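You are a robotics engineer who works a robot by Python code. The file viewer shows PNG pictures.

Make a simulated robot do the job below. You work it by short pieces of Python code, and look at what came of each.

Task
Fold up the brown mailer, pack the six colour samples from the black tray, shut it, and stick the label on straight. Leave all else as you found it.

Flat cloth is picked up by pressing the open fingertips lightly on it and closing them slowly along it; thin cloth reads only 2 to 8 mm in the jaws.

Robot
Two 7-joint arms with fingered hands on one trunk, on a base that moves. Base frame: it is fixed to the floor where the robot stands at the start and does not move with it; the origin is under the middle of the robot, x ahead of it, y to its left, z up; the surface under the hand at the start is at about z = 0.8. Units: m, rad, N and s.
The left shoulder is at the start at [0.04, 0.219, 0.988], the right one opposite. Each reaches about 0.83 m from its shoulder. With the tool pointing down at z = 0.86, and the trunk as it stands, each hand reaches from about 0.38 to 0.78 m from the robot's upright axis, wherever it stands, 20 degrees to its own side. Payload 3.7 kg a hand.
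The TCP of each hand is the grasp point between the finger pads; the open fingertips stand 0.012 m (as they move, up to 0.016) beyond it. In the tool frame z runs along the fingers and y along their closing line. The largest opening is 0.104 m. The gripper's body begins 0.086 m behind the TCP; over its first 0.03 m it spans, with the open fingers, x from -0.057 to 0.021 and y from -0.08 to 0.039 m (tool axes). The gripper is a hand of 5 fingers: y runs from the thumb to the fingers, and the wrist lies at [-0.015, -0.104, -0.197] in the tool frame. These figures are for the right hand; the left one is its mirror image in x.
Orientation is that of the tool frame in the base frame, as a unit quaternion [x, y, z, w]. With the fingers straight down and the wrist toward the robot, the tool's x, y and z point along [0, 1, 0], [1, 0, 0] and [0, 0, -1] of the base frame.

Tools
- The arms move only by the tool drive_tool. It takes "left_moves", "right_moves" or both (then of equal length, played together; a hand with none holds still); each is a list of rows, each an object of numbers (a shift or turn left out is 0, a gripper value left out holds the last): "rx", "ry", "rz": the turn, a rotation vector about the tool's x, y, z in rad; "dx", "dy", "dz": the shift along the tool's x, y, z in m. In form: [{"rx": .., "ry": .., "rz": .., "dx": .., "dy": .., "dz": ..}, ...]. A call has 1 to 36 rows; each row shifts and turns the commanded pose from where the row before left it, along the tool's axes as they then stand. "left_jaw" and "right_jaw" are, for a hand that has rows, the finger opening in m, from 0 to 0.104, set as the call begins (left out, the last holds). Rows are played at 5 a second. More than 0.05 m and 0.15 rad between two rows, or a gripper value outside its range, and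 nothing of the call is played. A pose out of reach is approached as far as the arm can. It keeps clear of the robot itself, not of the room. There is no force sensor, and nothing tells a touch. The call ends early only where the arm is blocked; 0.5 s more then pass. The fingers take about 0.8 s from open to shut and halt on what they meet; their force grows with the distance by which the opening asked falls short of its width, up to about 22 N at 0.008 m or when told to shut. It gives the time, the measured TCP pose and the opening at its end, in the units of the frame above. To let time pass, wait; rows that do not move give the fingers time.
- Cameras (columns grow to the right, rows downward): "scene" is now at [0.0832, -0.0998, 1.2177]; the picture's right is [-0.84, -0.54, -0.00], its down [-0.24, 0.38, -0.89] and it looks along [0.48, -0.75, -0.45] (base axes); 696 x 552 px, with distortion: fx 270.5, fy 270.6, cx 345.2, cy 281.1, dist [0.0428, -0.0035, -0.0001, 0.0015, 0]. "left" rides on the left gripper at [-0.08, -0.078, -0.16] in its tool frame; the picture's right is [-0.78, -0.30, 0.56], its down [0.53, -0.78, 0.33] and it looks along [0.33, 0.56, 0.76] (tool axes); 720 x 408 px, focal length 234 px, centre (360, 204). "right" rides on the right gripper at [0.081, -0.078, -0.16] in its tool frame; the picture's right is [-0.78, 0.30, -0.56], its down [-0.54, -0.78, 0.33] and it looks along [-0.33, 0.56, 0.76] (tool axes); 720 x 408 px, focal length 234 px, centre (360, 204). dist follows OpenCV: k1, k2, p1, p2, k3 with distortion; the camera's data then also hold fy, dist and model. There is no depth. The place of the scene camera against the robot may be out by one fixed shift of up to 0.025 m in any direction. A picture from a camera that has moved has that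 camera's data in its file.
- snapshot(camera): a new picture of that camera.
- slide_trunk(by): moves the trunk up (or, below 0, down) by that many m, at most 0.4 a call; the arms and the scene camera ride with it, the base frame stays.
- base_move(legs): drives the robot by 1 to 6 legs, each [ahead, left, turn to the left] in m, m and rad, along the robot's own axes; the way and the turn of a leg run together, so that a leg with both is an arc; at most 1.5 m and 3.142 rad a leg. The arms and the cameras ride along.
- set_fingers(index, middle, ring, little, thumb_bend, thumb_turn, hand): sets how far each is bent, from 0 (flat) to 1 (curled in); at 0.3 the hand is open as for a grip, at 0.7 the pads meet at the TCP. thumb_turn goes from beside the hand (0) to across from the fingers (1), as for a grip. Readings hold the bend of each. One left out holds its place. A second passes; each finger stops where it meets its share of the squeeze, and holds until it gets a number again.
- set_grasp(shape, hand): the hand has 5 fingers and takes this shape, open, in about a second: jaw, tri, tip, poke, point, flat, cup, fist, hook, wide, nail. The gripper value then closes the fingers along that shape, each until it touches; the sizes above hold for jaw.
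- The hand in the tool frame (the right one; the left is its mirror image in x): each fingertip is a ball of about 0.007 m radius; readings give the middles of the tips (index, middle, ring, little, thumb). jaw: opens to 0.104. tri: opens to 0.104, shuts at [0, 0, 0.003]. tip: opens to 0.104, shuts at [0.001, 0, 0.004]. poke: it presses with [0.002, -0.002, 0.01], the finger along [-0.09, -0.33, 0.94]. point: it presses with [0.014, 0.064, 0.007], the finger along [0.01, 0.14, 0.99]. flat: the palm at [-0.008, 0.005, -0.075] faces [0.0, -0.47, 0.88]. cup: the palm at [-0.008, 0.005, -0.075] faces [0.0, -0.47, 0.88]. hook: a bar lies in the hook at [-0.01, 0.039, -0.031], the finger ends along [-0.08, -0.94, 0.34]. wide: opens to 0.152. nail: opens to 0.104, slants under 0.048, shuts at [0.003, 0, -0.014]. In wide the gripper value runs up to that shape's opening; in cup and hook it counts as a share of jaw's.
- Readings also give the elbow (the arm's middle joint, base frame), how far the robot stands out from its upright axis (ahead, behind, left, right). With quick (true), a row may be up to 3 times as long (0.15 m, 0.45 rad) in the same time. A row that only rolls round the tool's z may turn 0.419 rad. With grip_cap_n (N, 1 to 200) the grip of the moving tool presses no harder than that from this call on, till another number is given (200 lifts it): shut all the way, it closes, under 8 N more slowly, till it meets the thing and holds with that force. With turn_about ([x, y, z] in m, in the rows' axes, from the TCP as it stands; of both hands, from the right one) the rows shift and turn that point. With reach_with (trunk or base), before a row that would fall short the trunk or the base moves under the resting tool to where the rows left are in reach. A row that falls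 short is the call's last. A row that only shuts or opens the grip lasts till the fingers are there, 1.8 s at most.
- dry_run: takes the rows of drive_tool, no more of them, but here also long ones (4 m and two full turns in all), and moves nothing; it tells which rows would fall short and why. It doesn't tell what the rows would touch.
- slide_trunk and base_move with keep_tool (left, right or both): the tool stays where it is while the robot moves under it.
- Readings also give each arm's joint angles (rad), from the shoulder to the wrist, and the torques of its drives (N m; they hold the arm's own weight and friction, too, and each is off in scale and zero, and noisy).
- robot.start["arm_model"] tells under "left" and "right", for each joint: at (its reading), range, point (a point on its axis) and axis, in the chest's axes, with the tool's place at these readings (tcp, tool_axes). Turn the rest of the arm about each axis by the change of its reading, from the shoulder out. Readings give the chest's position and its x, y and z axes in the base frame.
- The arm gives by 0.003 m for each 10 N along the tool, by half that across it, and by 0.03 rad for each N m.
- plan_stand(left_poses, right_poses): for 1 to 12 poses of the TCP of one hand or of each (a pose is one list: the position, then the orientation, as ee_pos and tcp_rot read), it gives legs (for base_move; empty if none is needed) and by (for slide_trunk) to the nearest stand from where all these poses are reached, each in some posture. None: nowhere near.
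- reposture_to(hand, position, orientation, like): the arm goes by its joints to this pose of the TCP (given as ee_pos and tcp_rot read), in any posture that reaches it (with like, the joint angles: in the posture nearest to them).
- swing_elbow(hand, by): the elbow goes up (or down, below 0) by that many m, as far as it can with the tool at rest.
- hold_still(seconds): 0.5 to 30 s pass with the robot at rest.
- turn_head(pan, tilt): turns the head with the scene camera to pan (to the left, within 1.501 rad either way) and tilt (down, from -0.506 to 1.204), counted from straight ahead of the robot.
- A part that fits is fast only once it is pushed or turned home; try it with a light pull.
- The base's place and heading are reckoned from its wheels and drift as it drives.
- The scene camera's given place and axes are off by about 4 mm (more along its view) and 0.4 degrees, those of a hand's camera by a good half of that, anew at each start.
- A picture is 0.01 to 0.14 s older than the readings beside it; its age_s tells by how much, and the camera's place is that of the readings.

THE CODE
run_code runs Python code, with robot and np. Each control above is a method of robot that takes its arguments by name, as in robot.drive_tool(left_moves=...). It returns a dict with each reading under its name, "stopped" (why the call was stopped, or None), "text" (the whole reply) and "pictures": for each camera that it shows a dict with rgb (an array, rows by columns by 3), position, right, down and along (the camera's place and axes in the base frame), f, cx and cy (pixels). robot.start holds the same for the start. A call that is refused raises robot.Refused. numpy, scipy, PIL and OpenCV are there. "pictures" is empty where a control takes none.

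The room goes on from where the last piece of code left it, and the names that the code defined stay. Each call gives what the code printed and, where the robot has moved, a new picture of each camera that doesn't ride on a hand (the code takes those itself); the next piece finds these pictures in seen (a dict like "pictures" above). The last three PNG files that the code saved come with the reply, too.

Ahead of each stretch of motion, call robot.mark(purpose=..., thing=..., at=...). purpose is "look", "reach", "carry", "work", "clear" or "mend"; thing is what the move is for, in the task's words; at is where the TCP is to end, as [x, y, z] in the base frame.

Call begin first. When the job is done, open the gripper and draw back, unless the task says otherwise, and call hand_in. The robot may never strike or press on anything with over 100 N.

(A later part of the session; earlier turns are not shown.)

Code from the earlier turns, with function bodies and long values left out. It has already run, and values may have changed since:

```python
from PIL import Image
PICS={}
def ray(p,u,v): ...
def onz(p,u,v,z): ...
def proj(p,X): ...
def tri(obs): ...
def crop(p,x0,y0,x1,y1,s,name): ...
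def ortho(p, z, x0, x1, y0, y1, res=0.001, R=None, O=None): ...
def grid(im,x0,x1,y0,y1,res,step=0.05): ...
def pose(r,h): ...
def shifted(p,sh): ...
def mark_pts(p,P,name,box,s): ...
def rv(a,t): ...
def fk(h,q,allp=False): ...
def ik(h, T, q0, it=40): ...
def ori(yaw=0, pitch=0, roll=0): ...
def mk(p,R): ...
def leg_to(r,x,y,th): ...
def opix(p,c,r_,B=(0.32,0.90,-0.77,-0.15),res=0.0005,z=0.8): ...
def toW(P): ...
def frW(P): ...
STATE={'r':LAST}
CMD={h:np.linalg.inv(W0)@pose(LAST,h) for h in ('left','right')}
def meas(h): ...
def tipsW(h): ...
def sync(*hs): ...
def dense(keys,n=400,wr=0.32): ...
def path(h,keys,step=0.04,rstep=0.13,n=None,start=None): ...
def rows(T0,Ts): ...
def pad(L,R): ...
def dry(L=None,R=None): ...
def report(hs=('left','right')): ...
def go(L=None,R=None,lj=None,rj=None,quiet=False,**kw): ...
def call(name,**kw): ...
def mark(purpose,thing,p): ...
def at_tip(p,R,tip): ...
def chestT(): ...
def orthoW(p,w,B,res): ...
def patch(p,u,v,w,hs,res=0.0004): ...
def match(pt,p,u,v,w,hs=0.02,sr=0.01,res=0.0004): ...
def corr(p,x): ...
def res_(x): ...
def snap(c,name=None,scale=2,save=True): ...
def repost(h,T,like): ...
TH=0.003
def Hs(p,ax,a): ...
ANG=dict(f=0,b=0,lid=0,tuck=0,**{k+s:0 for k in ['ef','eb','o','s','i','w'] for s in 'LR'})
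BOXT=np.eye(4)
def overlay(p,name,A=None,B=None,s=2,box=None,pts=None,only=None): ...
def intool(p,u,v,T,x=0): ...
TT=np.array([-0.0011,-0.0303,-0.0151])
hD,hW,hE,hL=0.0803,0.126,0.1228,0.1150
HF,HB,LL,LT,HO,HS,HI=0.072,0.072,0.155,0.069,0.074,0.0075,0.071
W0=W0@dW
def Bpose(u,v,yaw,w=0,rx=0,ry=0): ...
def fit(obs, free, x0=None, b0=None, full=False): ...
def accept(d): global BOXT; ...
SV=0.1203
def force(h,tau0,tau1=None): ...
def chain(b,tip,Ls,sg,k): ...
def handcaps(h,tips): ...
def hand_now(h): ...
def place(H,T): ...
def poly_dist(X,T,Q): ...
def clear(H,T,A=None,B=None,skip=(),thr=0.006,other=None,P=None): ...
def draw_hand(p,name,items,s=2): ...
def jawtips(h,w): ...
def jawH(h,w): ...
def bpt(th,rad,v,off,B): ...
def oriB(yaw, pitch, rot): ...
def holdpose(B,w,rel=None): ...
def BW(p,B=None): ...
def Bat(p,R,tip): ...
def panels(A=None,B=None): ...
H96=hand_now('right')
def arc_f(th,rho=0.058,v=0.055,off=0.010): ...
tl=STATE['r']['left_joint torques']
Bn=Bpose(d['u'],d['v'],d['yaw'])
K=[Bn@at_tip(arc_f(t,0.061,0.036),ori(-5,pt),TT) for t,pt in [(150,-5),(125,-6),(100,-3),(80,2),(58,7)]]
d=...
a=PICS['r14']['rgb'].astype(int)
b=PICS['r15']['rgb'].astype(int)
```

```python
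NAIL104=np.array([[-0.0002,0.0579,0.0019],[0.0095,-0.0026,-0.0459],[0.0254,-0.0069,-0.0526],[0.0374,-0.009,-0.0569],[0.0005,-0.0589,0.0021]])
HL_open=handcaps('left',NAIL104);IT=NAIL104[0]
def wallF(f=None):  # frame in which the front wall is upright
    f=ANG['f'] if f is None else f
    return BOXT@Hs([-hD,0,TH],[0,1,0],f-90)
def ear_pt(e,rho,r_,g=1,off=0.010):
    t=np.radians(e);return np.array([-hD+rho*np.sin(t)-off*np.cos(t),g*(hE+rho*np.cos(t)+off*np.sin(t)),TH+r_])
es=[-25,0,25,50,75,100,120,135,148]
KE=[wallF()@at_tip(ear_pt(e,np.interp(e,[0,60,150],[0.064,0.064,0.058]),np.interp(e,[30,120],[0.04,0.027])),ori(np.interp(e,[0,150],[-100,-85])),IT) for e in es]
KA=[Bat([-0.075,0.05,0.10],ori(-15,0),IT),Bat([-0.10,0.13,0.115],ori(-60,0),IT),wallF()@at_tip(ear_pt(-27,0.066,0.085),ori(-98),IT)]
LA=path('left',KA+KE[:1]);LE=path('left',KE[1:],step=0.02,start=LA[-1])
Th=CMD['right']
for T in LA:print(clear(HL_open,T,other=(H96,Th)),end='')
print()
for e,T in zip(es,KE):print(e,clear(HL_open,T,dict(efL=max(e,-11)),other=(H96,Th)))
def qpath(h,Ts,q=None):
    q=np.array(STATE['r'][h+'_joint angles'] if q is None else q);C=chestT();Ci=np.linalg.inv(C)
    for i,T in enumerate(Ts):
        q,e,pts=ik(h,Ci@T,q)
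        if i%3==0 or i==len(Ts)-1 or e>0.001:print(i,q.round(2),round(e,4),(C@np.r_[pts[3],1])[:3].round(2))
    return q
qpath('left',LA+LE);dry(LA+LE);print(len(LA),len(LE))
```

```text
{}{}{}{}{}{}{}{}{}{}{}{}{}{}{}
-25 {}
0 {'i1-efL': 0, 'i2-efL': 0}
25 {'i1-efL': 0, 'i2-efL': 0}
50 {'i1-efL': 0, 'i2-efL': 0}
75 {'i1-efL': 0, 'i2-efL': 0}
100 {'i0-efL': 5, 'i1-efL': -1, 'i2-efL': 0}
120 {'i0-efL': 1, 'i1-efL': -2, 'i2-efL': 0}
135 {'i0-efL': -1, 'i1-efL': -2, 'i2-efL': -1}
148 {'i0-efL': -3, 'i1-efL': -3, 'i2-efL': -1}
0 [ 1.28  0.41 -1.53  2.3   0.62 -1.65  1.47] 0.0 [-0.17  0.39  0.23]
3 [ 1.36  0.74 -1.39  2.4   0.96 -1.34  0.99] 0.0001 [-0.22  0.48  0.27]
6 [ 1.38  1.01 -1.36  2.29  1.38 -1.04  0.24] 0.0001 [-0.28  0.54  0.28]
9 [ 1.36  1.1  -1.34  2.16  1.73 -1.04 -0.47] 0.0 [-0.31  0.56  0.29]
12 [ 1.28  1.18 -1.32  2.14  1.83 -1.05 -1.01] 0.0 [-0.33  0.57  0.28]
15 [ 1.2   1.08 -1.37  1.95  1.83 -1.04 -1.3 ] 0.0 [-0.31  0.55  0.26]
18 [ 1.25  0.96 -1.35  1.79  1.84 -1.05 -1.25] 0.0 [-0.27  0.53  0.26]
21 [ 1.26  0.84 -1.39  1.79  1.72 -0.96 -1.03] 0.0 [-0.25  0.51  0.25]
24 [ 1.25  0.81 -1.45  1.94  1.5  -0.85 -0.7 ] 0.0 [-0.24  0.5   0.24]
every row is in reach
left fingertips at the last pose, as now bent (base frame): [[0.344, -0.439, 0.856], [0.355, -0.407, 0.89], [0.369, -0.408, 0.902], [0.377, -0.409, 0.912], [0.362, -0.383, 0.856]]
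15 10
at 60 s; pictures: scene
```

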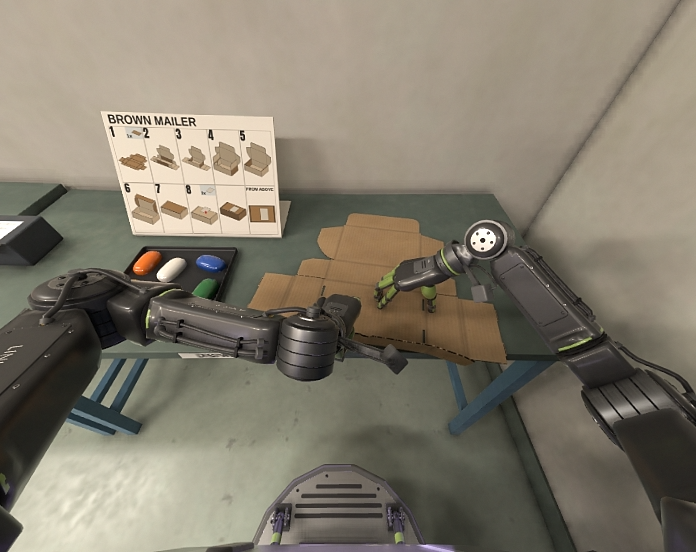

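```python
es=[-25,0,25,50,75,100,120,135,146]
KE=[wallF()@at_tip(ear_pt(e,np.interp(e,[0,60,150],[0.064,0.064,0.060]),np.interp(e,[30,120],[0.04,0.024])),ori(np.interp(e,[0,150],[-100,-85]),np.interp(e,[50,120],[0,5]),np.interp(e,[60,140],[0,-16])),IT) for e in es]
for e,T in zip(es,KE):print(e,clear(HL_open,T,dict(efL=max(e,-11)),other=(H96,Th)))
LA=path('left',KA+KE[:1]);LE=path('left',KE[1:],step=0.02,start=LA[-1])
mark('reach','front-left ear',LA[-1][:3,3])
r=go(LA,lj=0.104,quiet=True)
mark('work','fold the front-left ear in',LE[-1][:3,3])
r=go(LE);print(r['left_fingertips'])
snap('right','r16',save=False);snap('left','l16',save=False)
overlay(PICS['r16'],'r16',dict(efL=146));overlay(PICS['l16'],'l16',dict(efL=146))
```

```text
-25 {}
0 {'i1-efL': 0, 'i2-efL': 0}
25 {'i1-efL': 0, 'i2-efL': 0}
50 {'i1-efL': 0, 'i2-efL': 0}
75 {'i1-efL': 0, 'i2-efL': 0}
100 {'i1-efL': 0, 'i2-efL': 0}
120 {'i1-efL': 1, 'i2-efL': 0}
135 {'i1-efL': 2, 'i2-efL': 0}
146 {'i1-efL': 2, 'i2-efL': 0}
left pos [-0.0534  0.1368  0.0353] err mm [-0.9 -1.   2.1] rot 0.006 w 0.1025 q [ 1.24  0.74 -1.42  1.69  1.89 -0.99 -0.9 ] elb [-0.23  0.48  0.24]
   tips [[-57.0, 78.3, 40.0], [-44.3, 145.0, 81.0], [-27.9, 147.6, 89.3], [-17.0, 149.4, 96.5], [-50.1, 196.1, 27.6]]
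[[0.0, 0.0587, 0.0018], [0.0086, -0.0037, -0.0464], [0.0248, -0.0063, -0.055], [0.0356, -0.008, -0.0624], [-0.0003, -0.0599, 0.0011]]
at 67 s; pictures: scene, r16.png, l16.png
```

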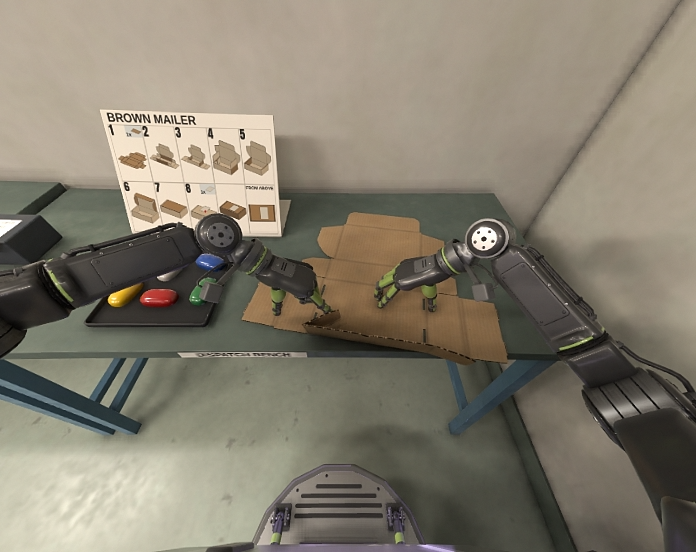

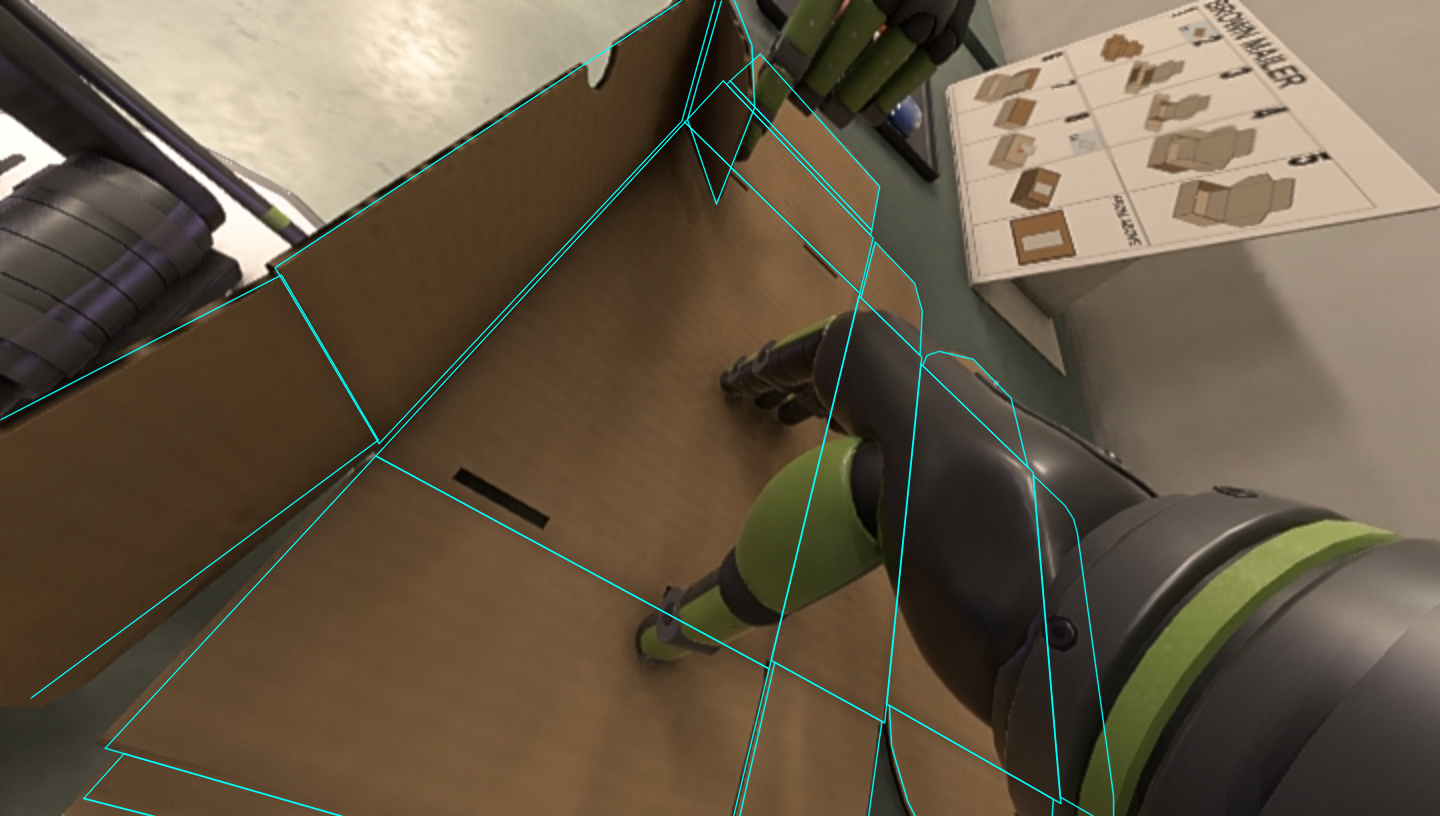

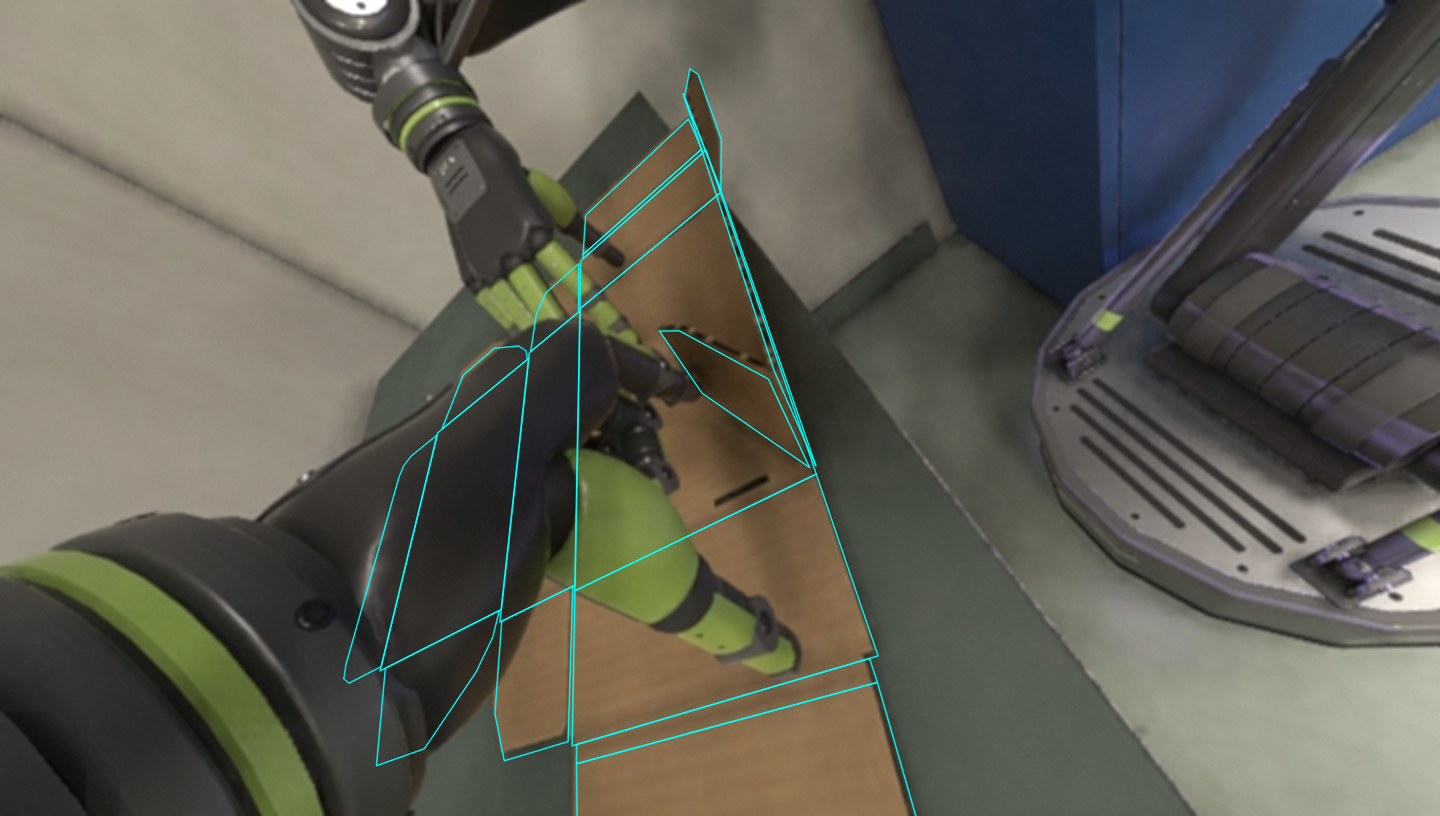

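```python
K=[wallF()@at_tip(ear_pt(e,rho,r_),ori(-87,4,ro),IT) for e,rho,r_,ro in [(120,0.062,0.028,-14),(92,0.066,0.034,-14),(68,0.076,0.042,-16)]]+[Bat([0.04,0.15,0.075],ori(-78,0),IT)]
Lp=path('left',K,step=0.025)
mark('clear','front-left ear',Lp[-1][:3,3])
r=go(Lp)
Pw=W0@BOXT@np.array([-0.422,0,0,1]);Rw=(W0@BOXT)[:3,:3];hd=np.arctan2(Rw[1,0],Rw[0,0])
leg=leg_to(STATE['r'],Pw[0],Pw[1],hd);print(leg)
mark('reach','back-left ear',Lp[-1][:3,3])
r=call('base_move',legs=[leg],keep_tool='both');print(r['text'][:300]);report();print(r['robot x, y, heading'],r['stands out'],chestT())
snap('right','r17',save=False);snap('left','l17',save=False)
overlay(PICS['r17'],'r17',dict(efL=72));overlay(PICS['l17'],'l17',dict(efL=72))
```

```text
left pos [0.035  0.1956 0.0789] err mm [-0.7 -0.7  2. ] rot 0.006 w 0.1039 q [ 1.37  0.66 -1.37  1.36  1.91 -1.2  -0.94] elb [-0.2   0.46  0.27]
   tips [[39.0, 136.4, 76.5], [43.4, 200.1, 125.3], [59.4, 203.9, 133.8], [70.1, 206.3, 141.2], [30.8, 255.3, 77.4]]
[0.051854376917253794, 0.006798537790704214, -0.17472268024760293]
clock: 71.2
left_ee_pos: [0.4619, -0.3803, 0.881]
left_tcp_rot: [0.996, -0.089, 0.002, 0.004]
left_gripper_width: 0.1039
left_shape: nail
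left_bend: [0.3, 0.93, 0.95, 0.96, 0.3, 0.97]
left_fingertips: [[0.0, 0.0593, 0.0028], [0.0086, -0.0037, -0.0464], [0.0248, -0.0063, -0.055], [0.0356, -0.008, -0.
left pos [0.0354 0.1962 0.079 ] err mm [-0.4 -0.1  2.1] rot 0.009 w 0.1039 q [ 1.3   1.07 -1.36  1.8   1.86 -1.06 -0.75] elb [-0.16  0.51  0.28]
   tips [[39.4, 137.0, 76.7], [43.5, 200.8, 125.4], [59.4, 204.6, 134.1], [70.0, 207.1, 141.5], [31.0, 255.9, 77.4]]
right pos [-0.0102 -0.0846  0.0095] err mm [ 4.4 -1.   7.5] rot 0.02 w 0.095 q [ 0.73  0.5  -0.7   1.69  1.35 -1.48 -0.83] elb [-0.25 -0.33  0.11]
   tips [[-11.0, -29.1, 6.5], [7.9, -28.3, 7.0], [23.6, -30.5, 10.2], [38.1, -34.2, 28.8], [-16.2, -143.2, 5.6]]
[-0.028, -0.3972, -0.397] [0.512, 0.37, 0.559, 0.438] [[ 0.9894  0.1449  0.0006 -0.4355]
 [-0.1449  0.9894  0.0006  0.0597]
 [-0.0005 -0.0006  1.      0.3178]
 [ 0.      0.      0.      1.    ]]
at 71 s; pictures: scene, r17.png, l17.png
```

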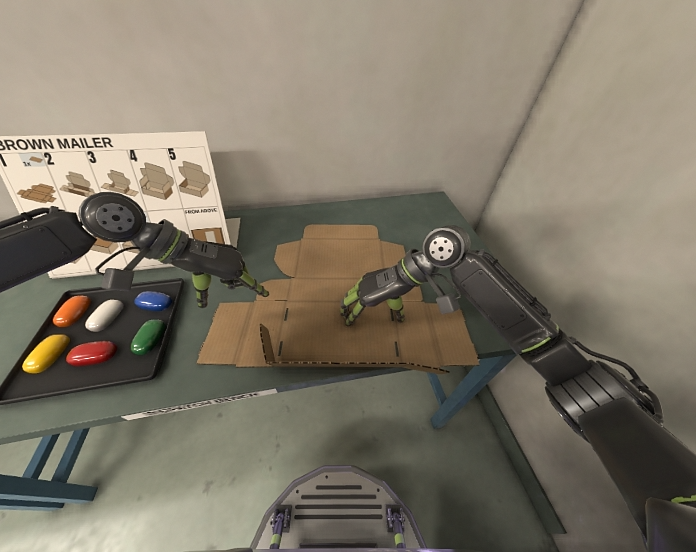

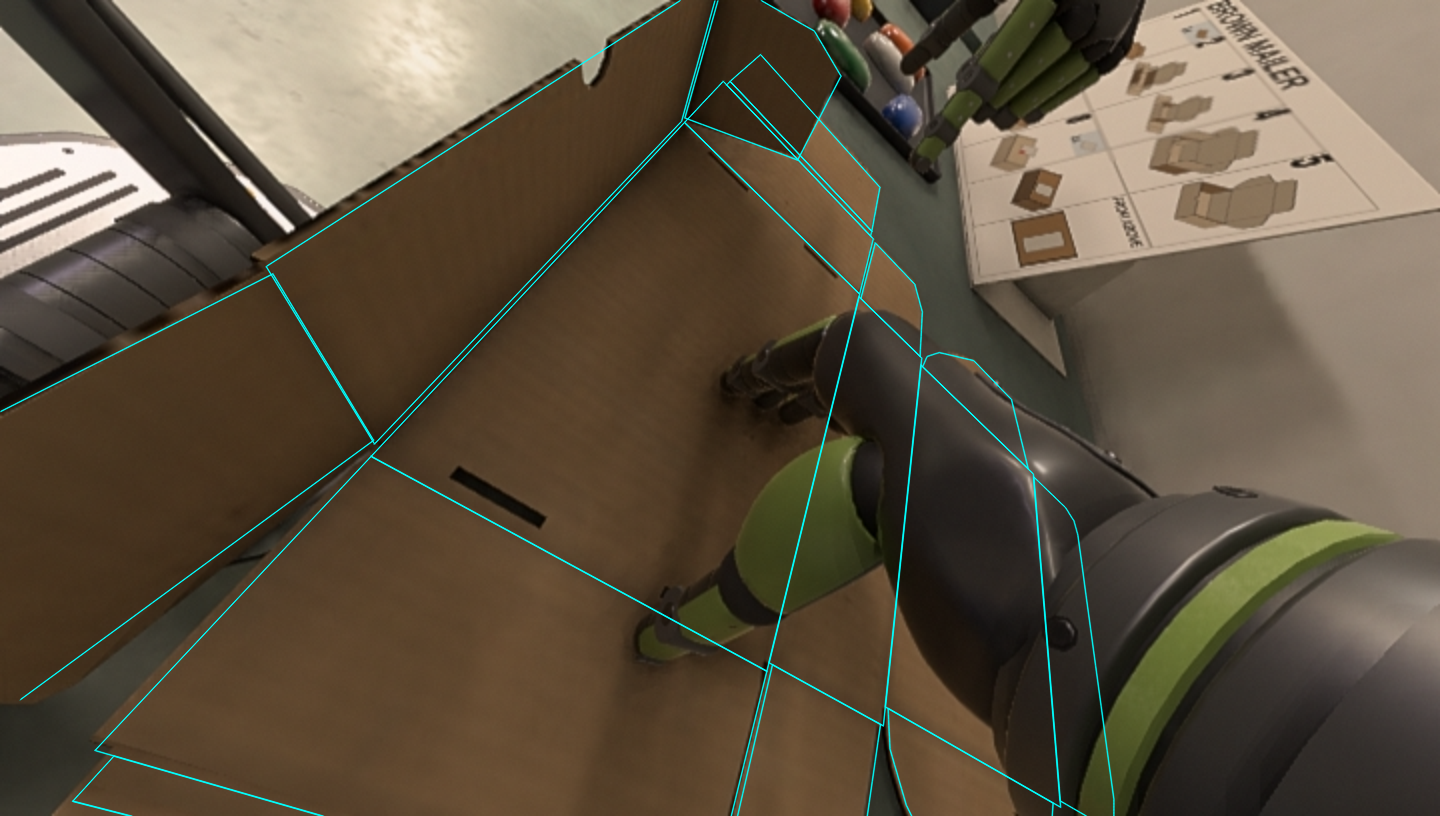

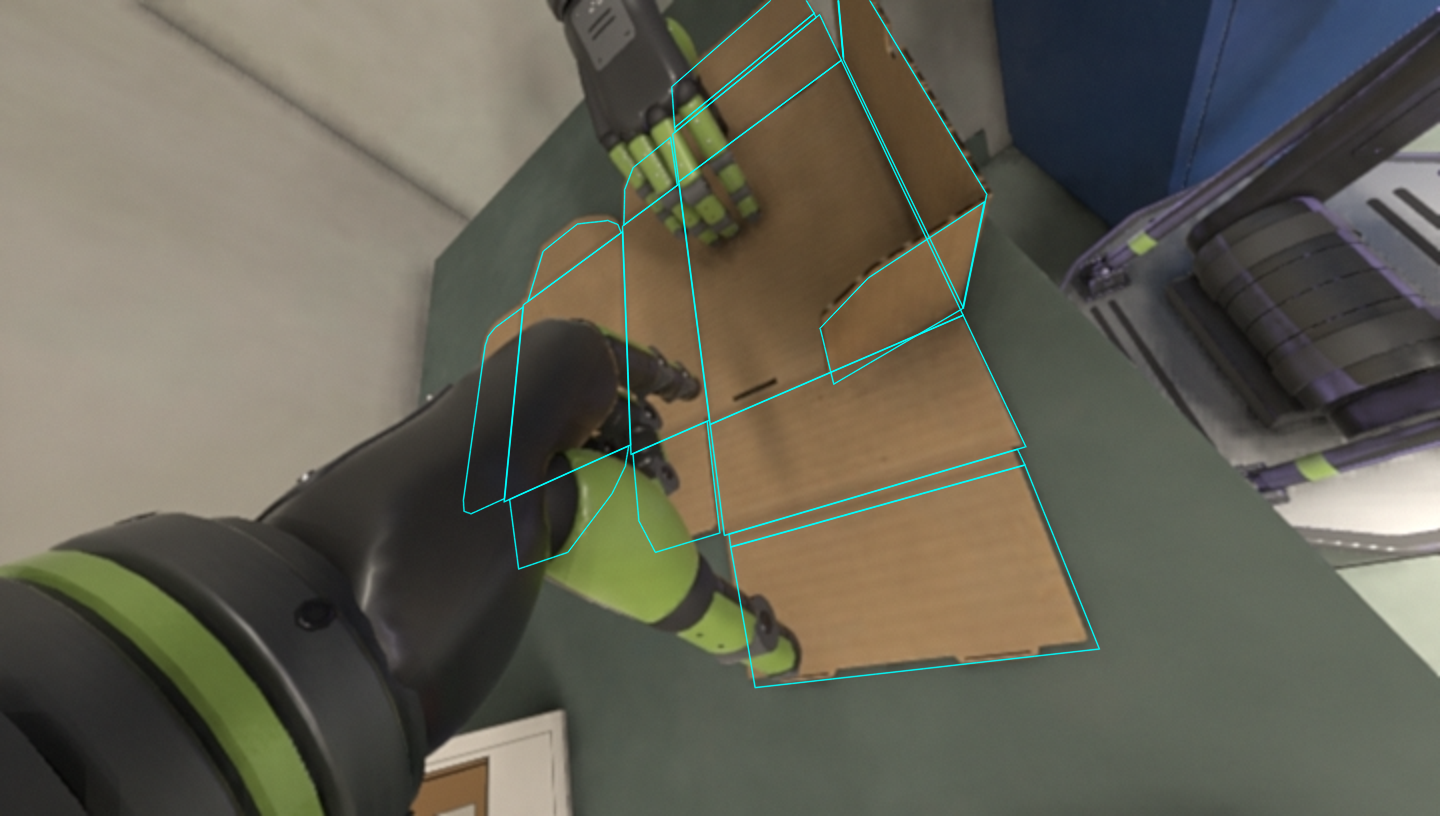

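```python
obs=[('r17','base',(-0.0585,-SV,TH),454,472),('r17','base',(-0.0265,-SV,TH),543,521),('r17','f',(-hD-HF,-hE),255,261),('r17','base',(0.0265,SV,TH),805,245),('r17','base',(0.0585,SV,TH),836,275),('r17','oR',(-hD,-hW-HO,TH),99,743),
('l17','base',(0.0265,SV,TH),775,381),('l17','base',(0.0585,SV,TH),735,398),('l17','iL',(-0.0737,0.2785,TH),1087,640),('l17','oL',(-hD,hW+HO,TH),1024,445),('l17','f',(-hD-HF,hE),988,191),('l17','efL',(-hD-0.003,hE+0.075),833,381),('l17','efL',(-hD-0.054,hE+0.075),822,316),('r17','efL',(-hD-0.003,hE+0.075),798,160)]
d=fit(obs,['u','v','yaw','f','efL'],dict(efL=72));d2=fit(obs,['u','v','yaw','w','f','efL'],dict(efL=72))
accept(d)
l17=PICS['l17']
def toB(P): return (toW(P)-BOXT[:3,3])@BOXT[:3,:3]
for nm,u,v in [('inner front corner',1087,640),('inner back corner',750,680),('ear corner',717,527),('ear edge',695,535),('tab',1036,655),('tab',962,662)]:
    print(nm,toB(onz(l17,u/2-.25,v/2-.25,W0[2,3]+0.002)))
crop(l17,320,230,580,360,5,'a')
```

```text
{'u': -0.021, 'v': -0.004, 'yaw': -8.3357, 'f': 72.0768, 'efL': 73.4244} res [ 0.3  2.1  0.3  2.7  0.4 -1.4  0.9  0.3  1.5  1.  -2.5  2.7  0.4  2.
 -1.1  3.   4.3  5.  -0.7  0.8  1.4  1.1 -2.  -0.8 -1.6  2.7  0.7 -1. ]
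{'u': -0.0211, 'v': -0.004, 'yaw': -8.3734, 'w': -0.0009, 'f': 71.9143, 'efL': 73.7147} res [-0.1  2.3 -0.3  2.8 -0.  -0.5  0.5  0.7  1.1  1.4 -2.1  2.1  0.7  2.2
 -0.7  3.1  4.   5.  -0.7  1.1  1.8  1.9 -1.9 -0.8 -1.3  2.7  0.4 -0.5]
inner front corner [-0.0725  0.2751  0.002 ]
inner back corner [0.0742 0.2753 0.002 ]
ear corner [0.0829 0.1946 0.002 ]
ear edge [0.0996 0.1954 0.002 ]
tab [-0.0546  0.2781  0.002 ]
tab [-0.0278  0.2777  0.002 ]
at 71 s; pictures: a.png
```

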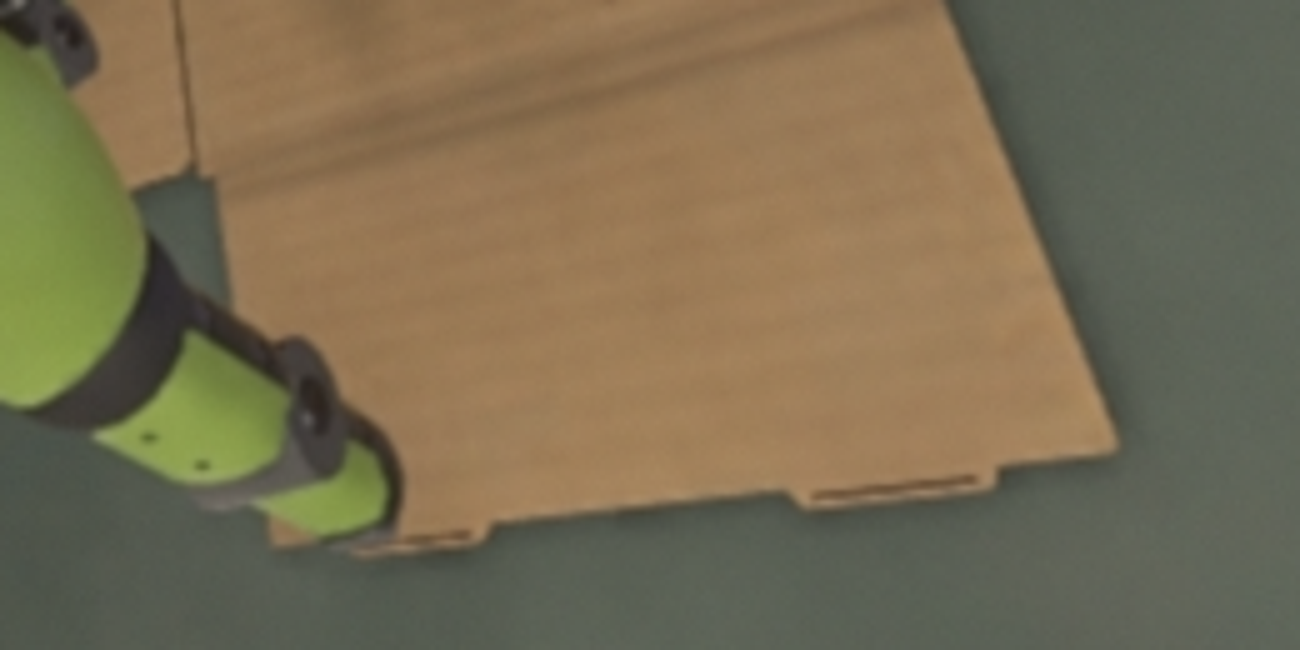

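```python
HI=0.069
Rn=ori(-90,5)
Lp=path('left',[Bat([0.10,0.222,0.045],Rn,TT),Bat([0.110,0.214,0.018],Rn,TT),Bat([0.110,0.213,0.010],Rn,TT)],step=0.02)
mark('reach','back-left ear',Lp[-1][:3,3])
r=go(Lp,lj=0.045);t0=r['left_joint torques'];print(r['left_fingertips'])
TT=np.array(r['left_fingertips'][4])
r=go([Bat([0.110,0.213,0.0035],Rn,TT)]);print(force('left',t0),r['left_fingertips'])
snap('right','r18',save=False);snap('left','l18',save=False)
crop(PICS['l18'],300,180,460,350,6,'a');crop(PICS['r18'],400,60,520,180,8,'b')
```

```text
left pos [0.1161 0.1586 0.0012] err mm [ 0.9 -0.9  3.6] rot 0.007 w 0.0449 q [ 1.2   0.72 -1.34  1.2   2.03 -1.17 -1.3 ] elb [-0.1   0.43  0.23]
   tips [[110.7, 130.0, 16.7], [125.7, 165.3, 47.1], [142.2, 166.3, 55.4], [154.9, 167.3, 62.8], [119.6, 190.8, 14.1]]
[[-0.0012, 0.0304, -0.0127], [0.0086, -0.0037, -0.0464], [0.0248, -0.0063, -0.055], [0.0373, -0.0084, -0.0626], [-0.0012, -0.031, -0.0159]]
left pos [ 0.1139  0.1572 -0.0069] err mm [-1.3 -1.5  2.7] rot 0.005 w 0.0448 q [ 1.19  0.72 -1.34  1.2   2.02 -1.16 -1.3 ] elb [-0.1   0.43  0.22]
   tips [[108.5, 128.5, 8.5], [123.4, 163.7, 39.0], [139.8, 164.7, 47.4], [152.6, 165.7, 54.8], [117.3, 187.8, 5.3]]
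[-0.2032 -0.0539 -1.5497] [[-0.0012, 0.0304, -0.0127], [0.0086, -0.0037, -0.0464], [0.0248, -0.0063, -0.055], [0.0373, -0.0084, -0.0626], [-0.0009, -0.0296, -0.0149]]
at 74 s; pictures: scene, a.png, b.png
```

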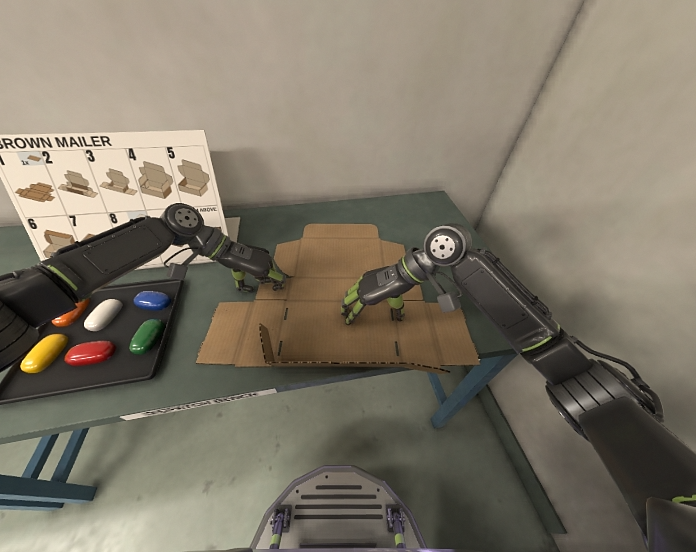

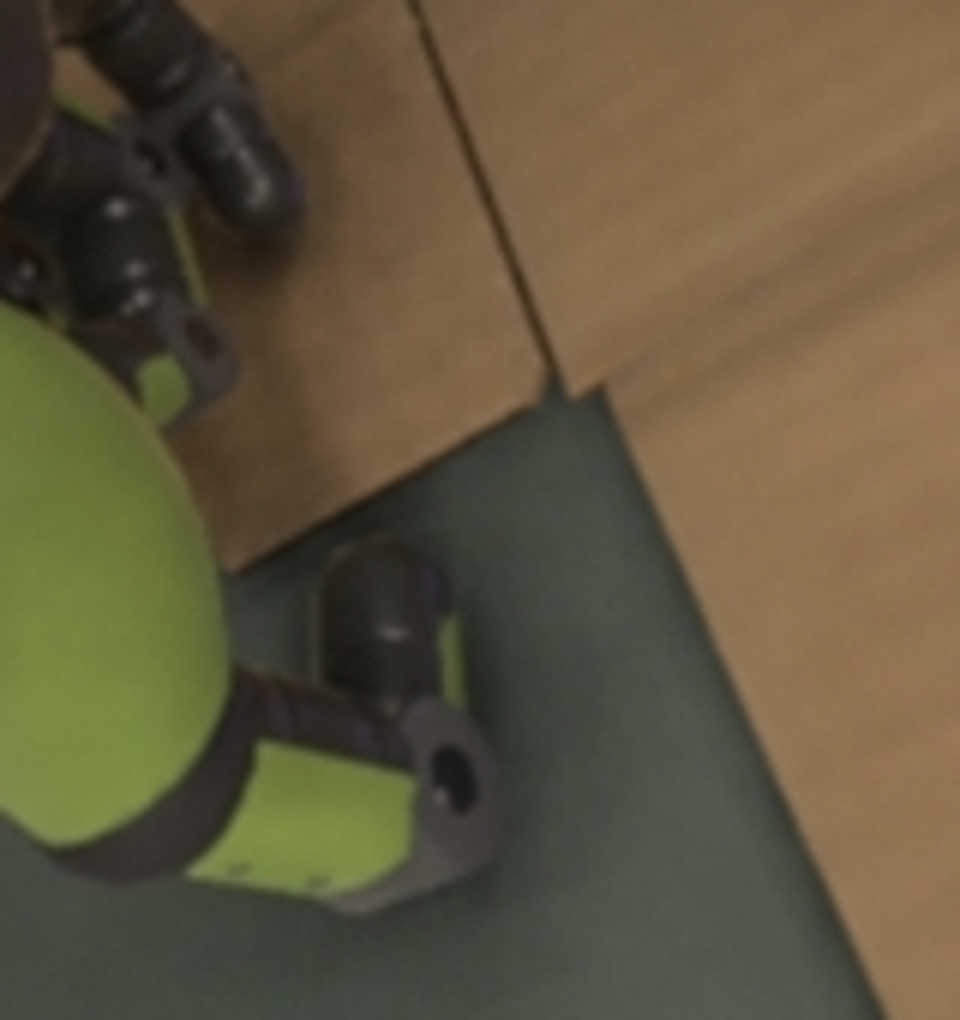

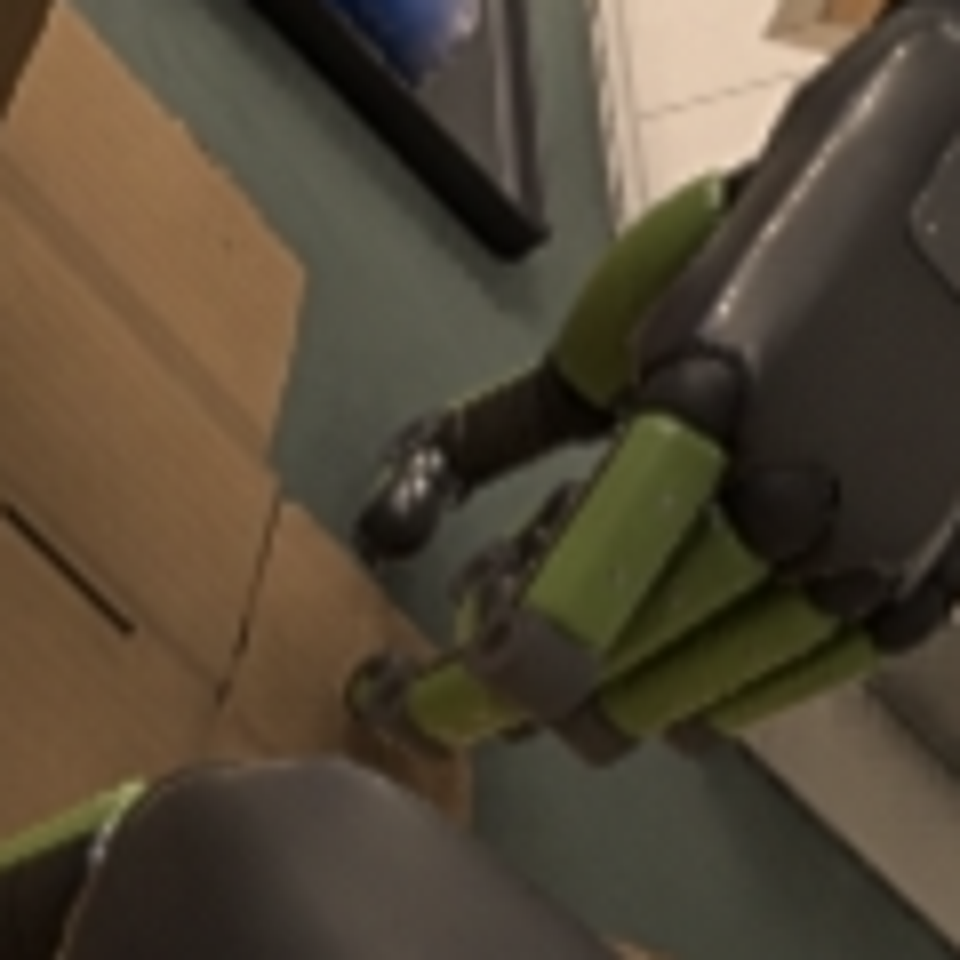

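```python
TT=np.array([-0.0011,-0.0303,-0.0152])
Rn=ori(-90,7)
mark('work','lift the back-left ear',BW([0.11,0.17,0.0]))
r=go([Bat([0.111,0.208,0.002],Rn,TT),Bat([0.111,0.203,0.002],Rn,TT),Bat([0.111,0.1985,0.002],Rn,TT)]);print(force('left',t0),r['left_fingertips'])
snap('right','r19',save=False);snap('left','l19',save=False)
crop(PICS['l19'],300,180,460,350,6,'a');crop(PICS['r19'],400,60,520,180,8,'b')
```

```text
left pos [ 0.1147  0.1467 -0.005 ] err mm [0.7 2.1 4.4] rot 0.009 w 0.0455 q [ 1.18  0.7  -1.32  1.19  2.03 -1.15 -1.3 ] elb [-0.1   0.42  0.22]
   tips [[109.5, 118.5, 11.3], [124.2, 154.8, 40.6], [140.7, 156.2, 48.9], [153.5, 157.4, 56.3], [118.7, 178.5, 5.2]]
[-0.9898 -3.172  -4.2583] [[-0.0012, 0.0304, -0.0127], [0.0086, -0.0037, -0.0464], [0.0248, -0.0063, -0.055], [0.0373, -0.0084, -0.0626], [-0.0003, -0.0306, -0.0141]]
at 75 s; pictures: scene, a.png, b.png
```

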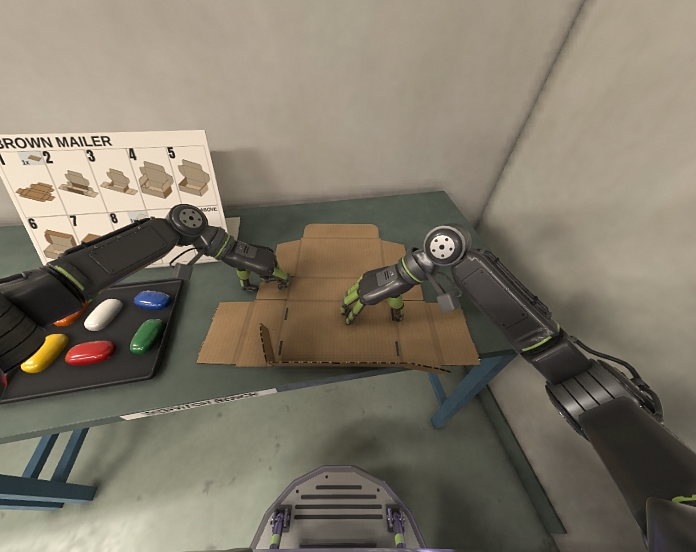

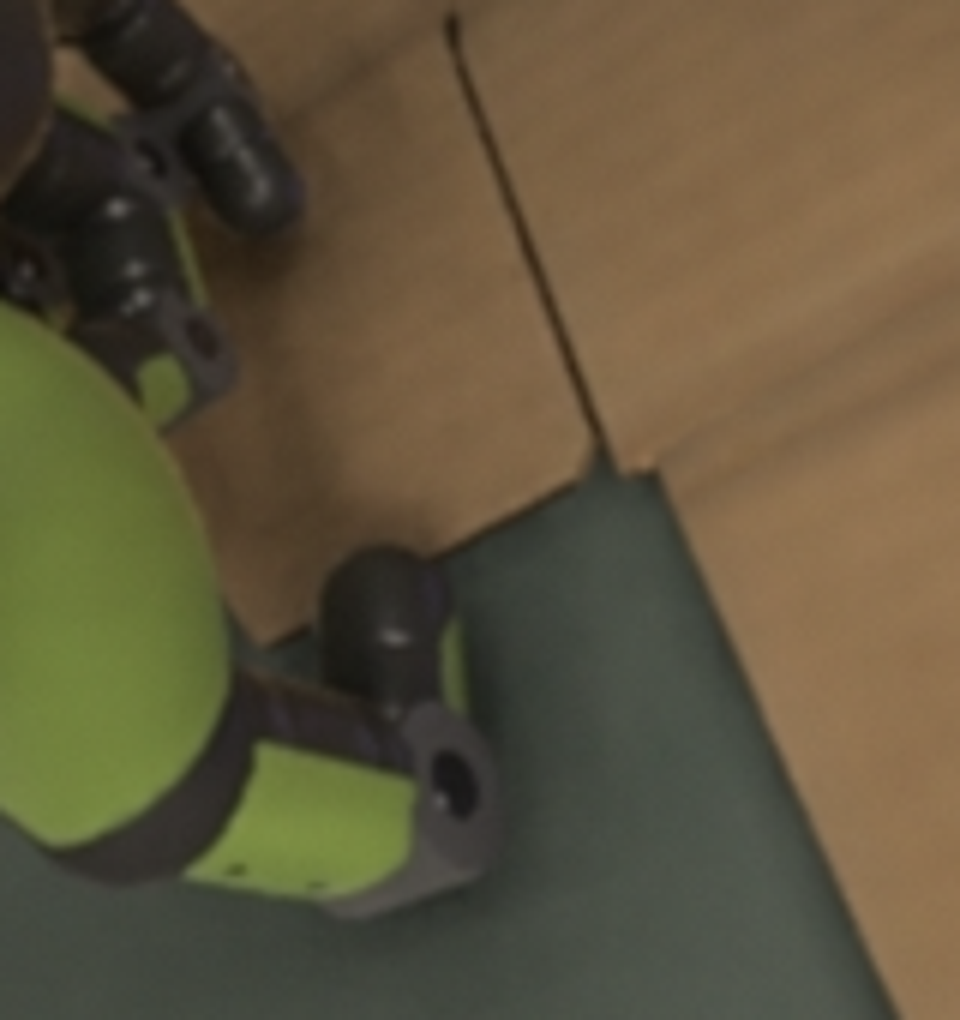

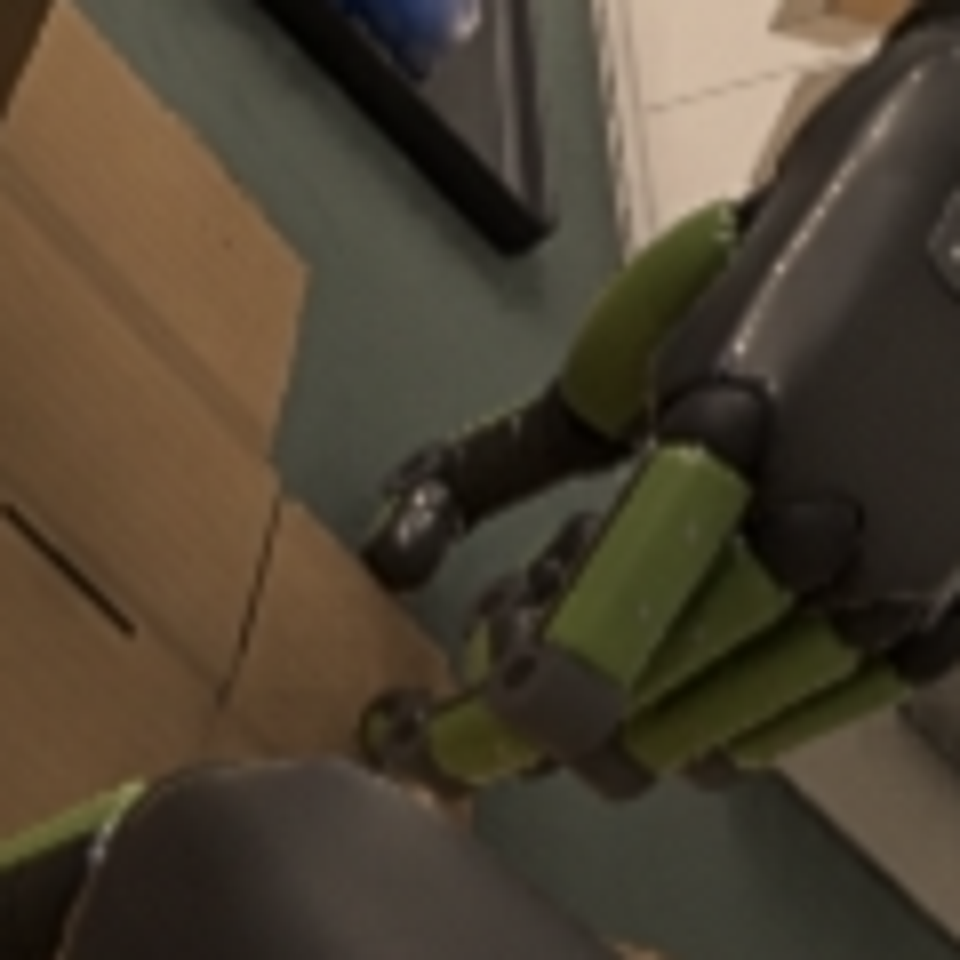

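```python
def earb_pt(a,rho,off,u=0.111,g=1):
    t=np.radians(a);return np.array([u,g*(hE+rho*np.cos(t)+off*np.sin(t)),0.0+rho*np.sin(t)-off*np.cos(t)])
K=[Bat(earb_pt(a,0.0765,-0.004),ori(-90,7),TT) for a in (3,9,17,25)]
r=go(K);print(force('left',t0),r['left_fingertips'])
snap('right','r20',save=False);snap('left','l20',save=False)
crop(PICS['l20'],300,180,460,350,6,'a');crop(PICS['r20'],400,40,540,180,7,'b')
```

```text
left pos [0.1117 0.1367 0.0279] err mm [-1.1  0.1  3.3] rot 0.005 w 0.0442 q [ 1.22  0.71 -1.31  1.25  2.02 -1.18 -1.23] elb [-0.1   0.42  0.23]
   tips [[106.4, 108.6, 44.3], [121.5, 144.9, 73.5], [138.0, 146.2, 81.7], [150.8, 147.5, 89.0], [115.1, 167.6, 39.0]]
[-0.2616 -0.1191  0.6586] [[-0.0012, 0.0304, -0.0127], [0.0086, -0.0037, -0.0464], [0.0248, -0.0063, -0.055], [0.0373, -0.0084, -0.0626], [-0.001, -0.0294, -0.0149]]
at 76 s; pictures: scene, a.png, b.png
```

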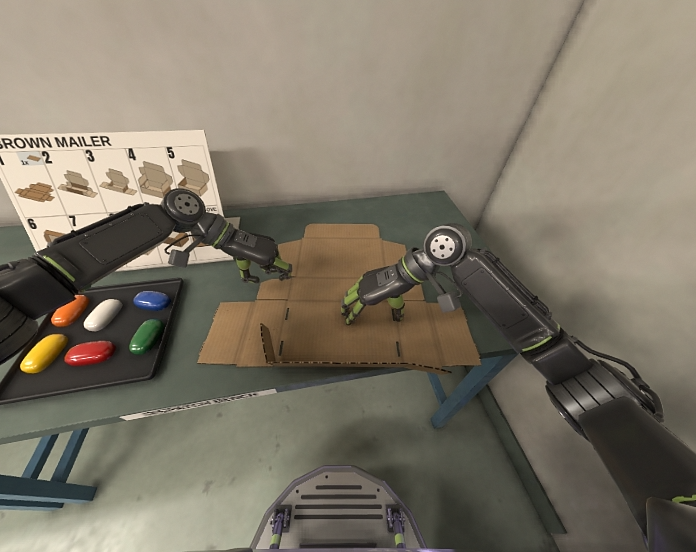

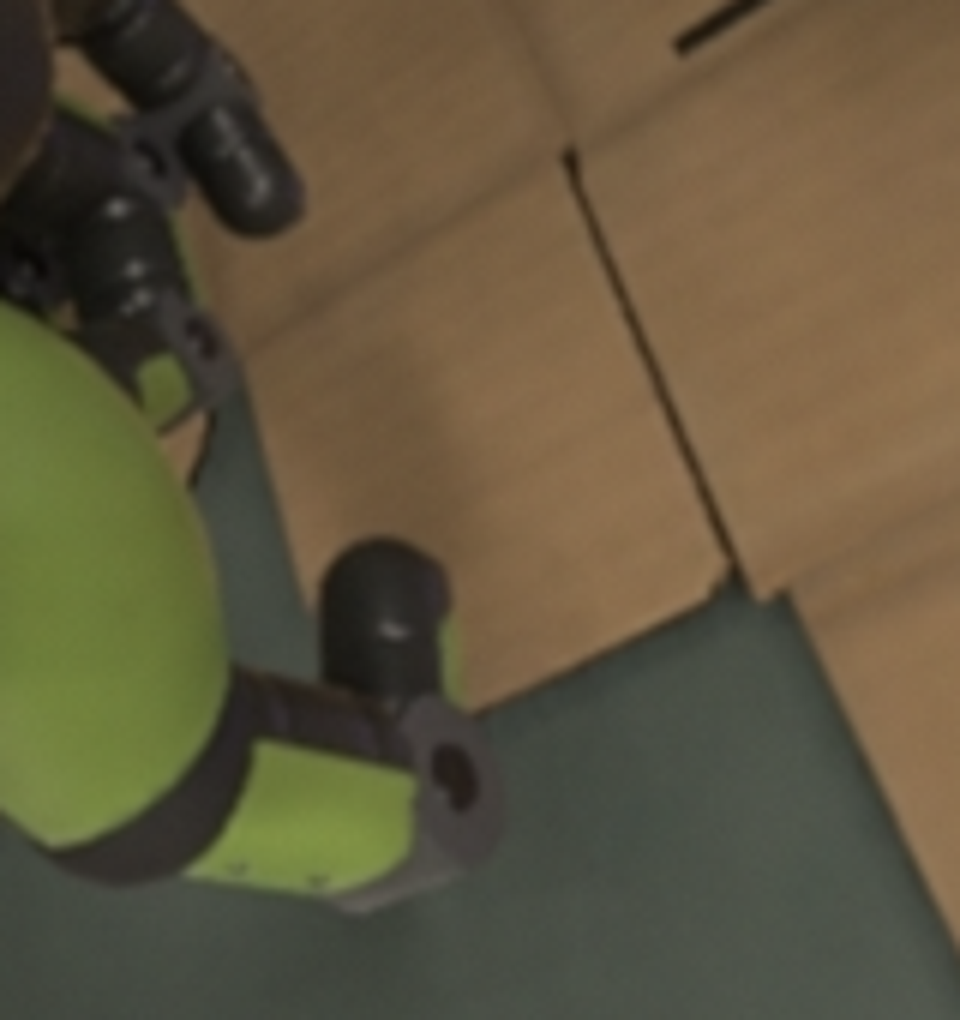

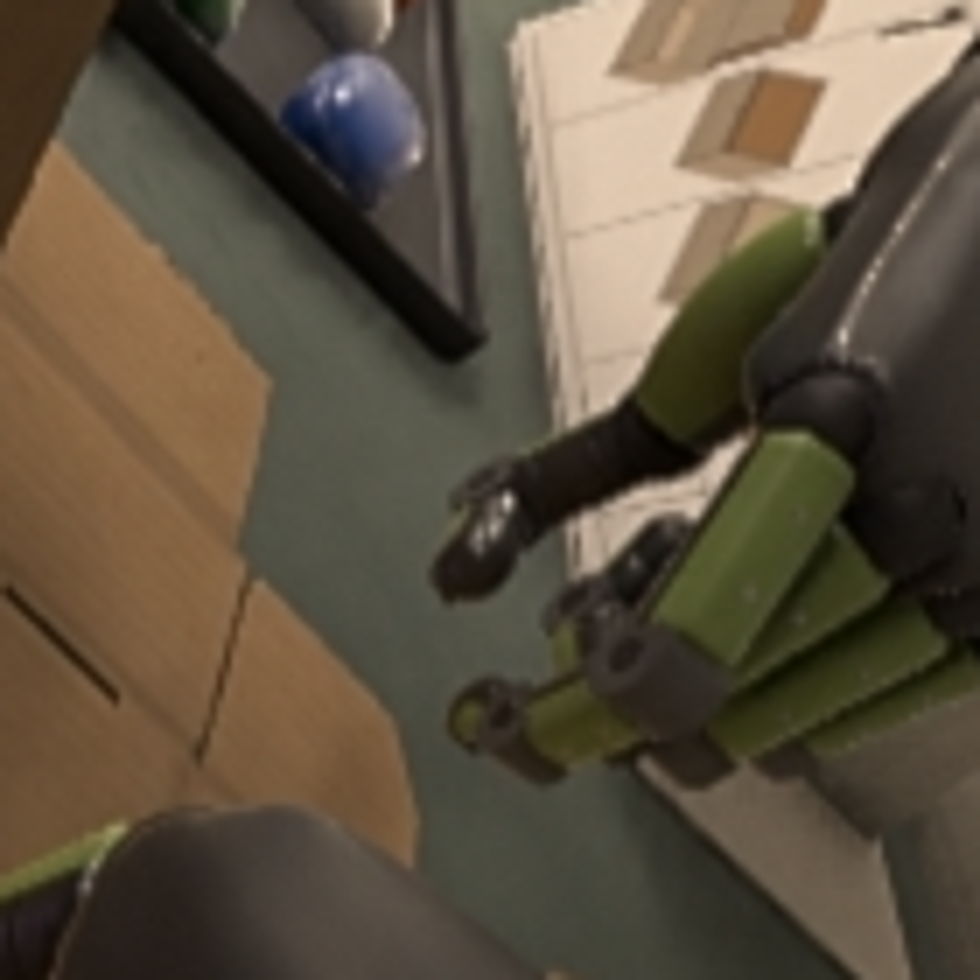

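```python
ims=[crop(PICS['r11'],385,20,445,95,10,'a'),crop(PICS['r5'],280,10,340,85,10,'a'),crop(PICS['r14'],260,0,320,75,10,'a')]
Image.fromarray(np.clip((np.hstack([np.array(i) for i in ims])/255.)**0.55*255,0,255).astype(np.uint8)).save('a.png')
ims=[crop(PICS['r0'],305,280,365,345,10,'b'),crop(PICS['l0'],350,280,410,345,10,'b'),crop(PICS['l4'],340,265,400,330,10,'b')]
Image.fromarray(np.clip((np.hstack([np.array(i) for i in ims])/255.)**0.55*255,0,255).astype(np.uint8)).save('b.png')
ims=[crop(PICS['l13'],505,60,565,115,10,'c'),crop(PICS['l9'],475,60,535,115,10,'c'),crop(PICS['l13'],385,160,445,215,10,'c')]
Image.fromarray(np.clip((np.hstack([np.array(i) for i in ims])/255.)**0.55*255,0,255).astype(np.uint8)).save('c.png')
```

```text
at 76 s; pictures: a.png, b.png, c.png
```

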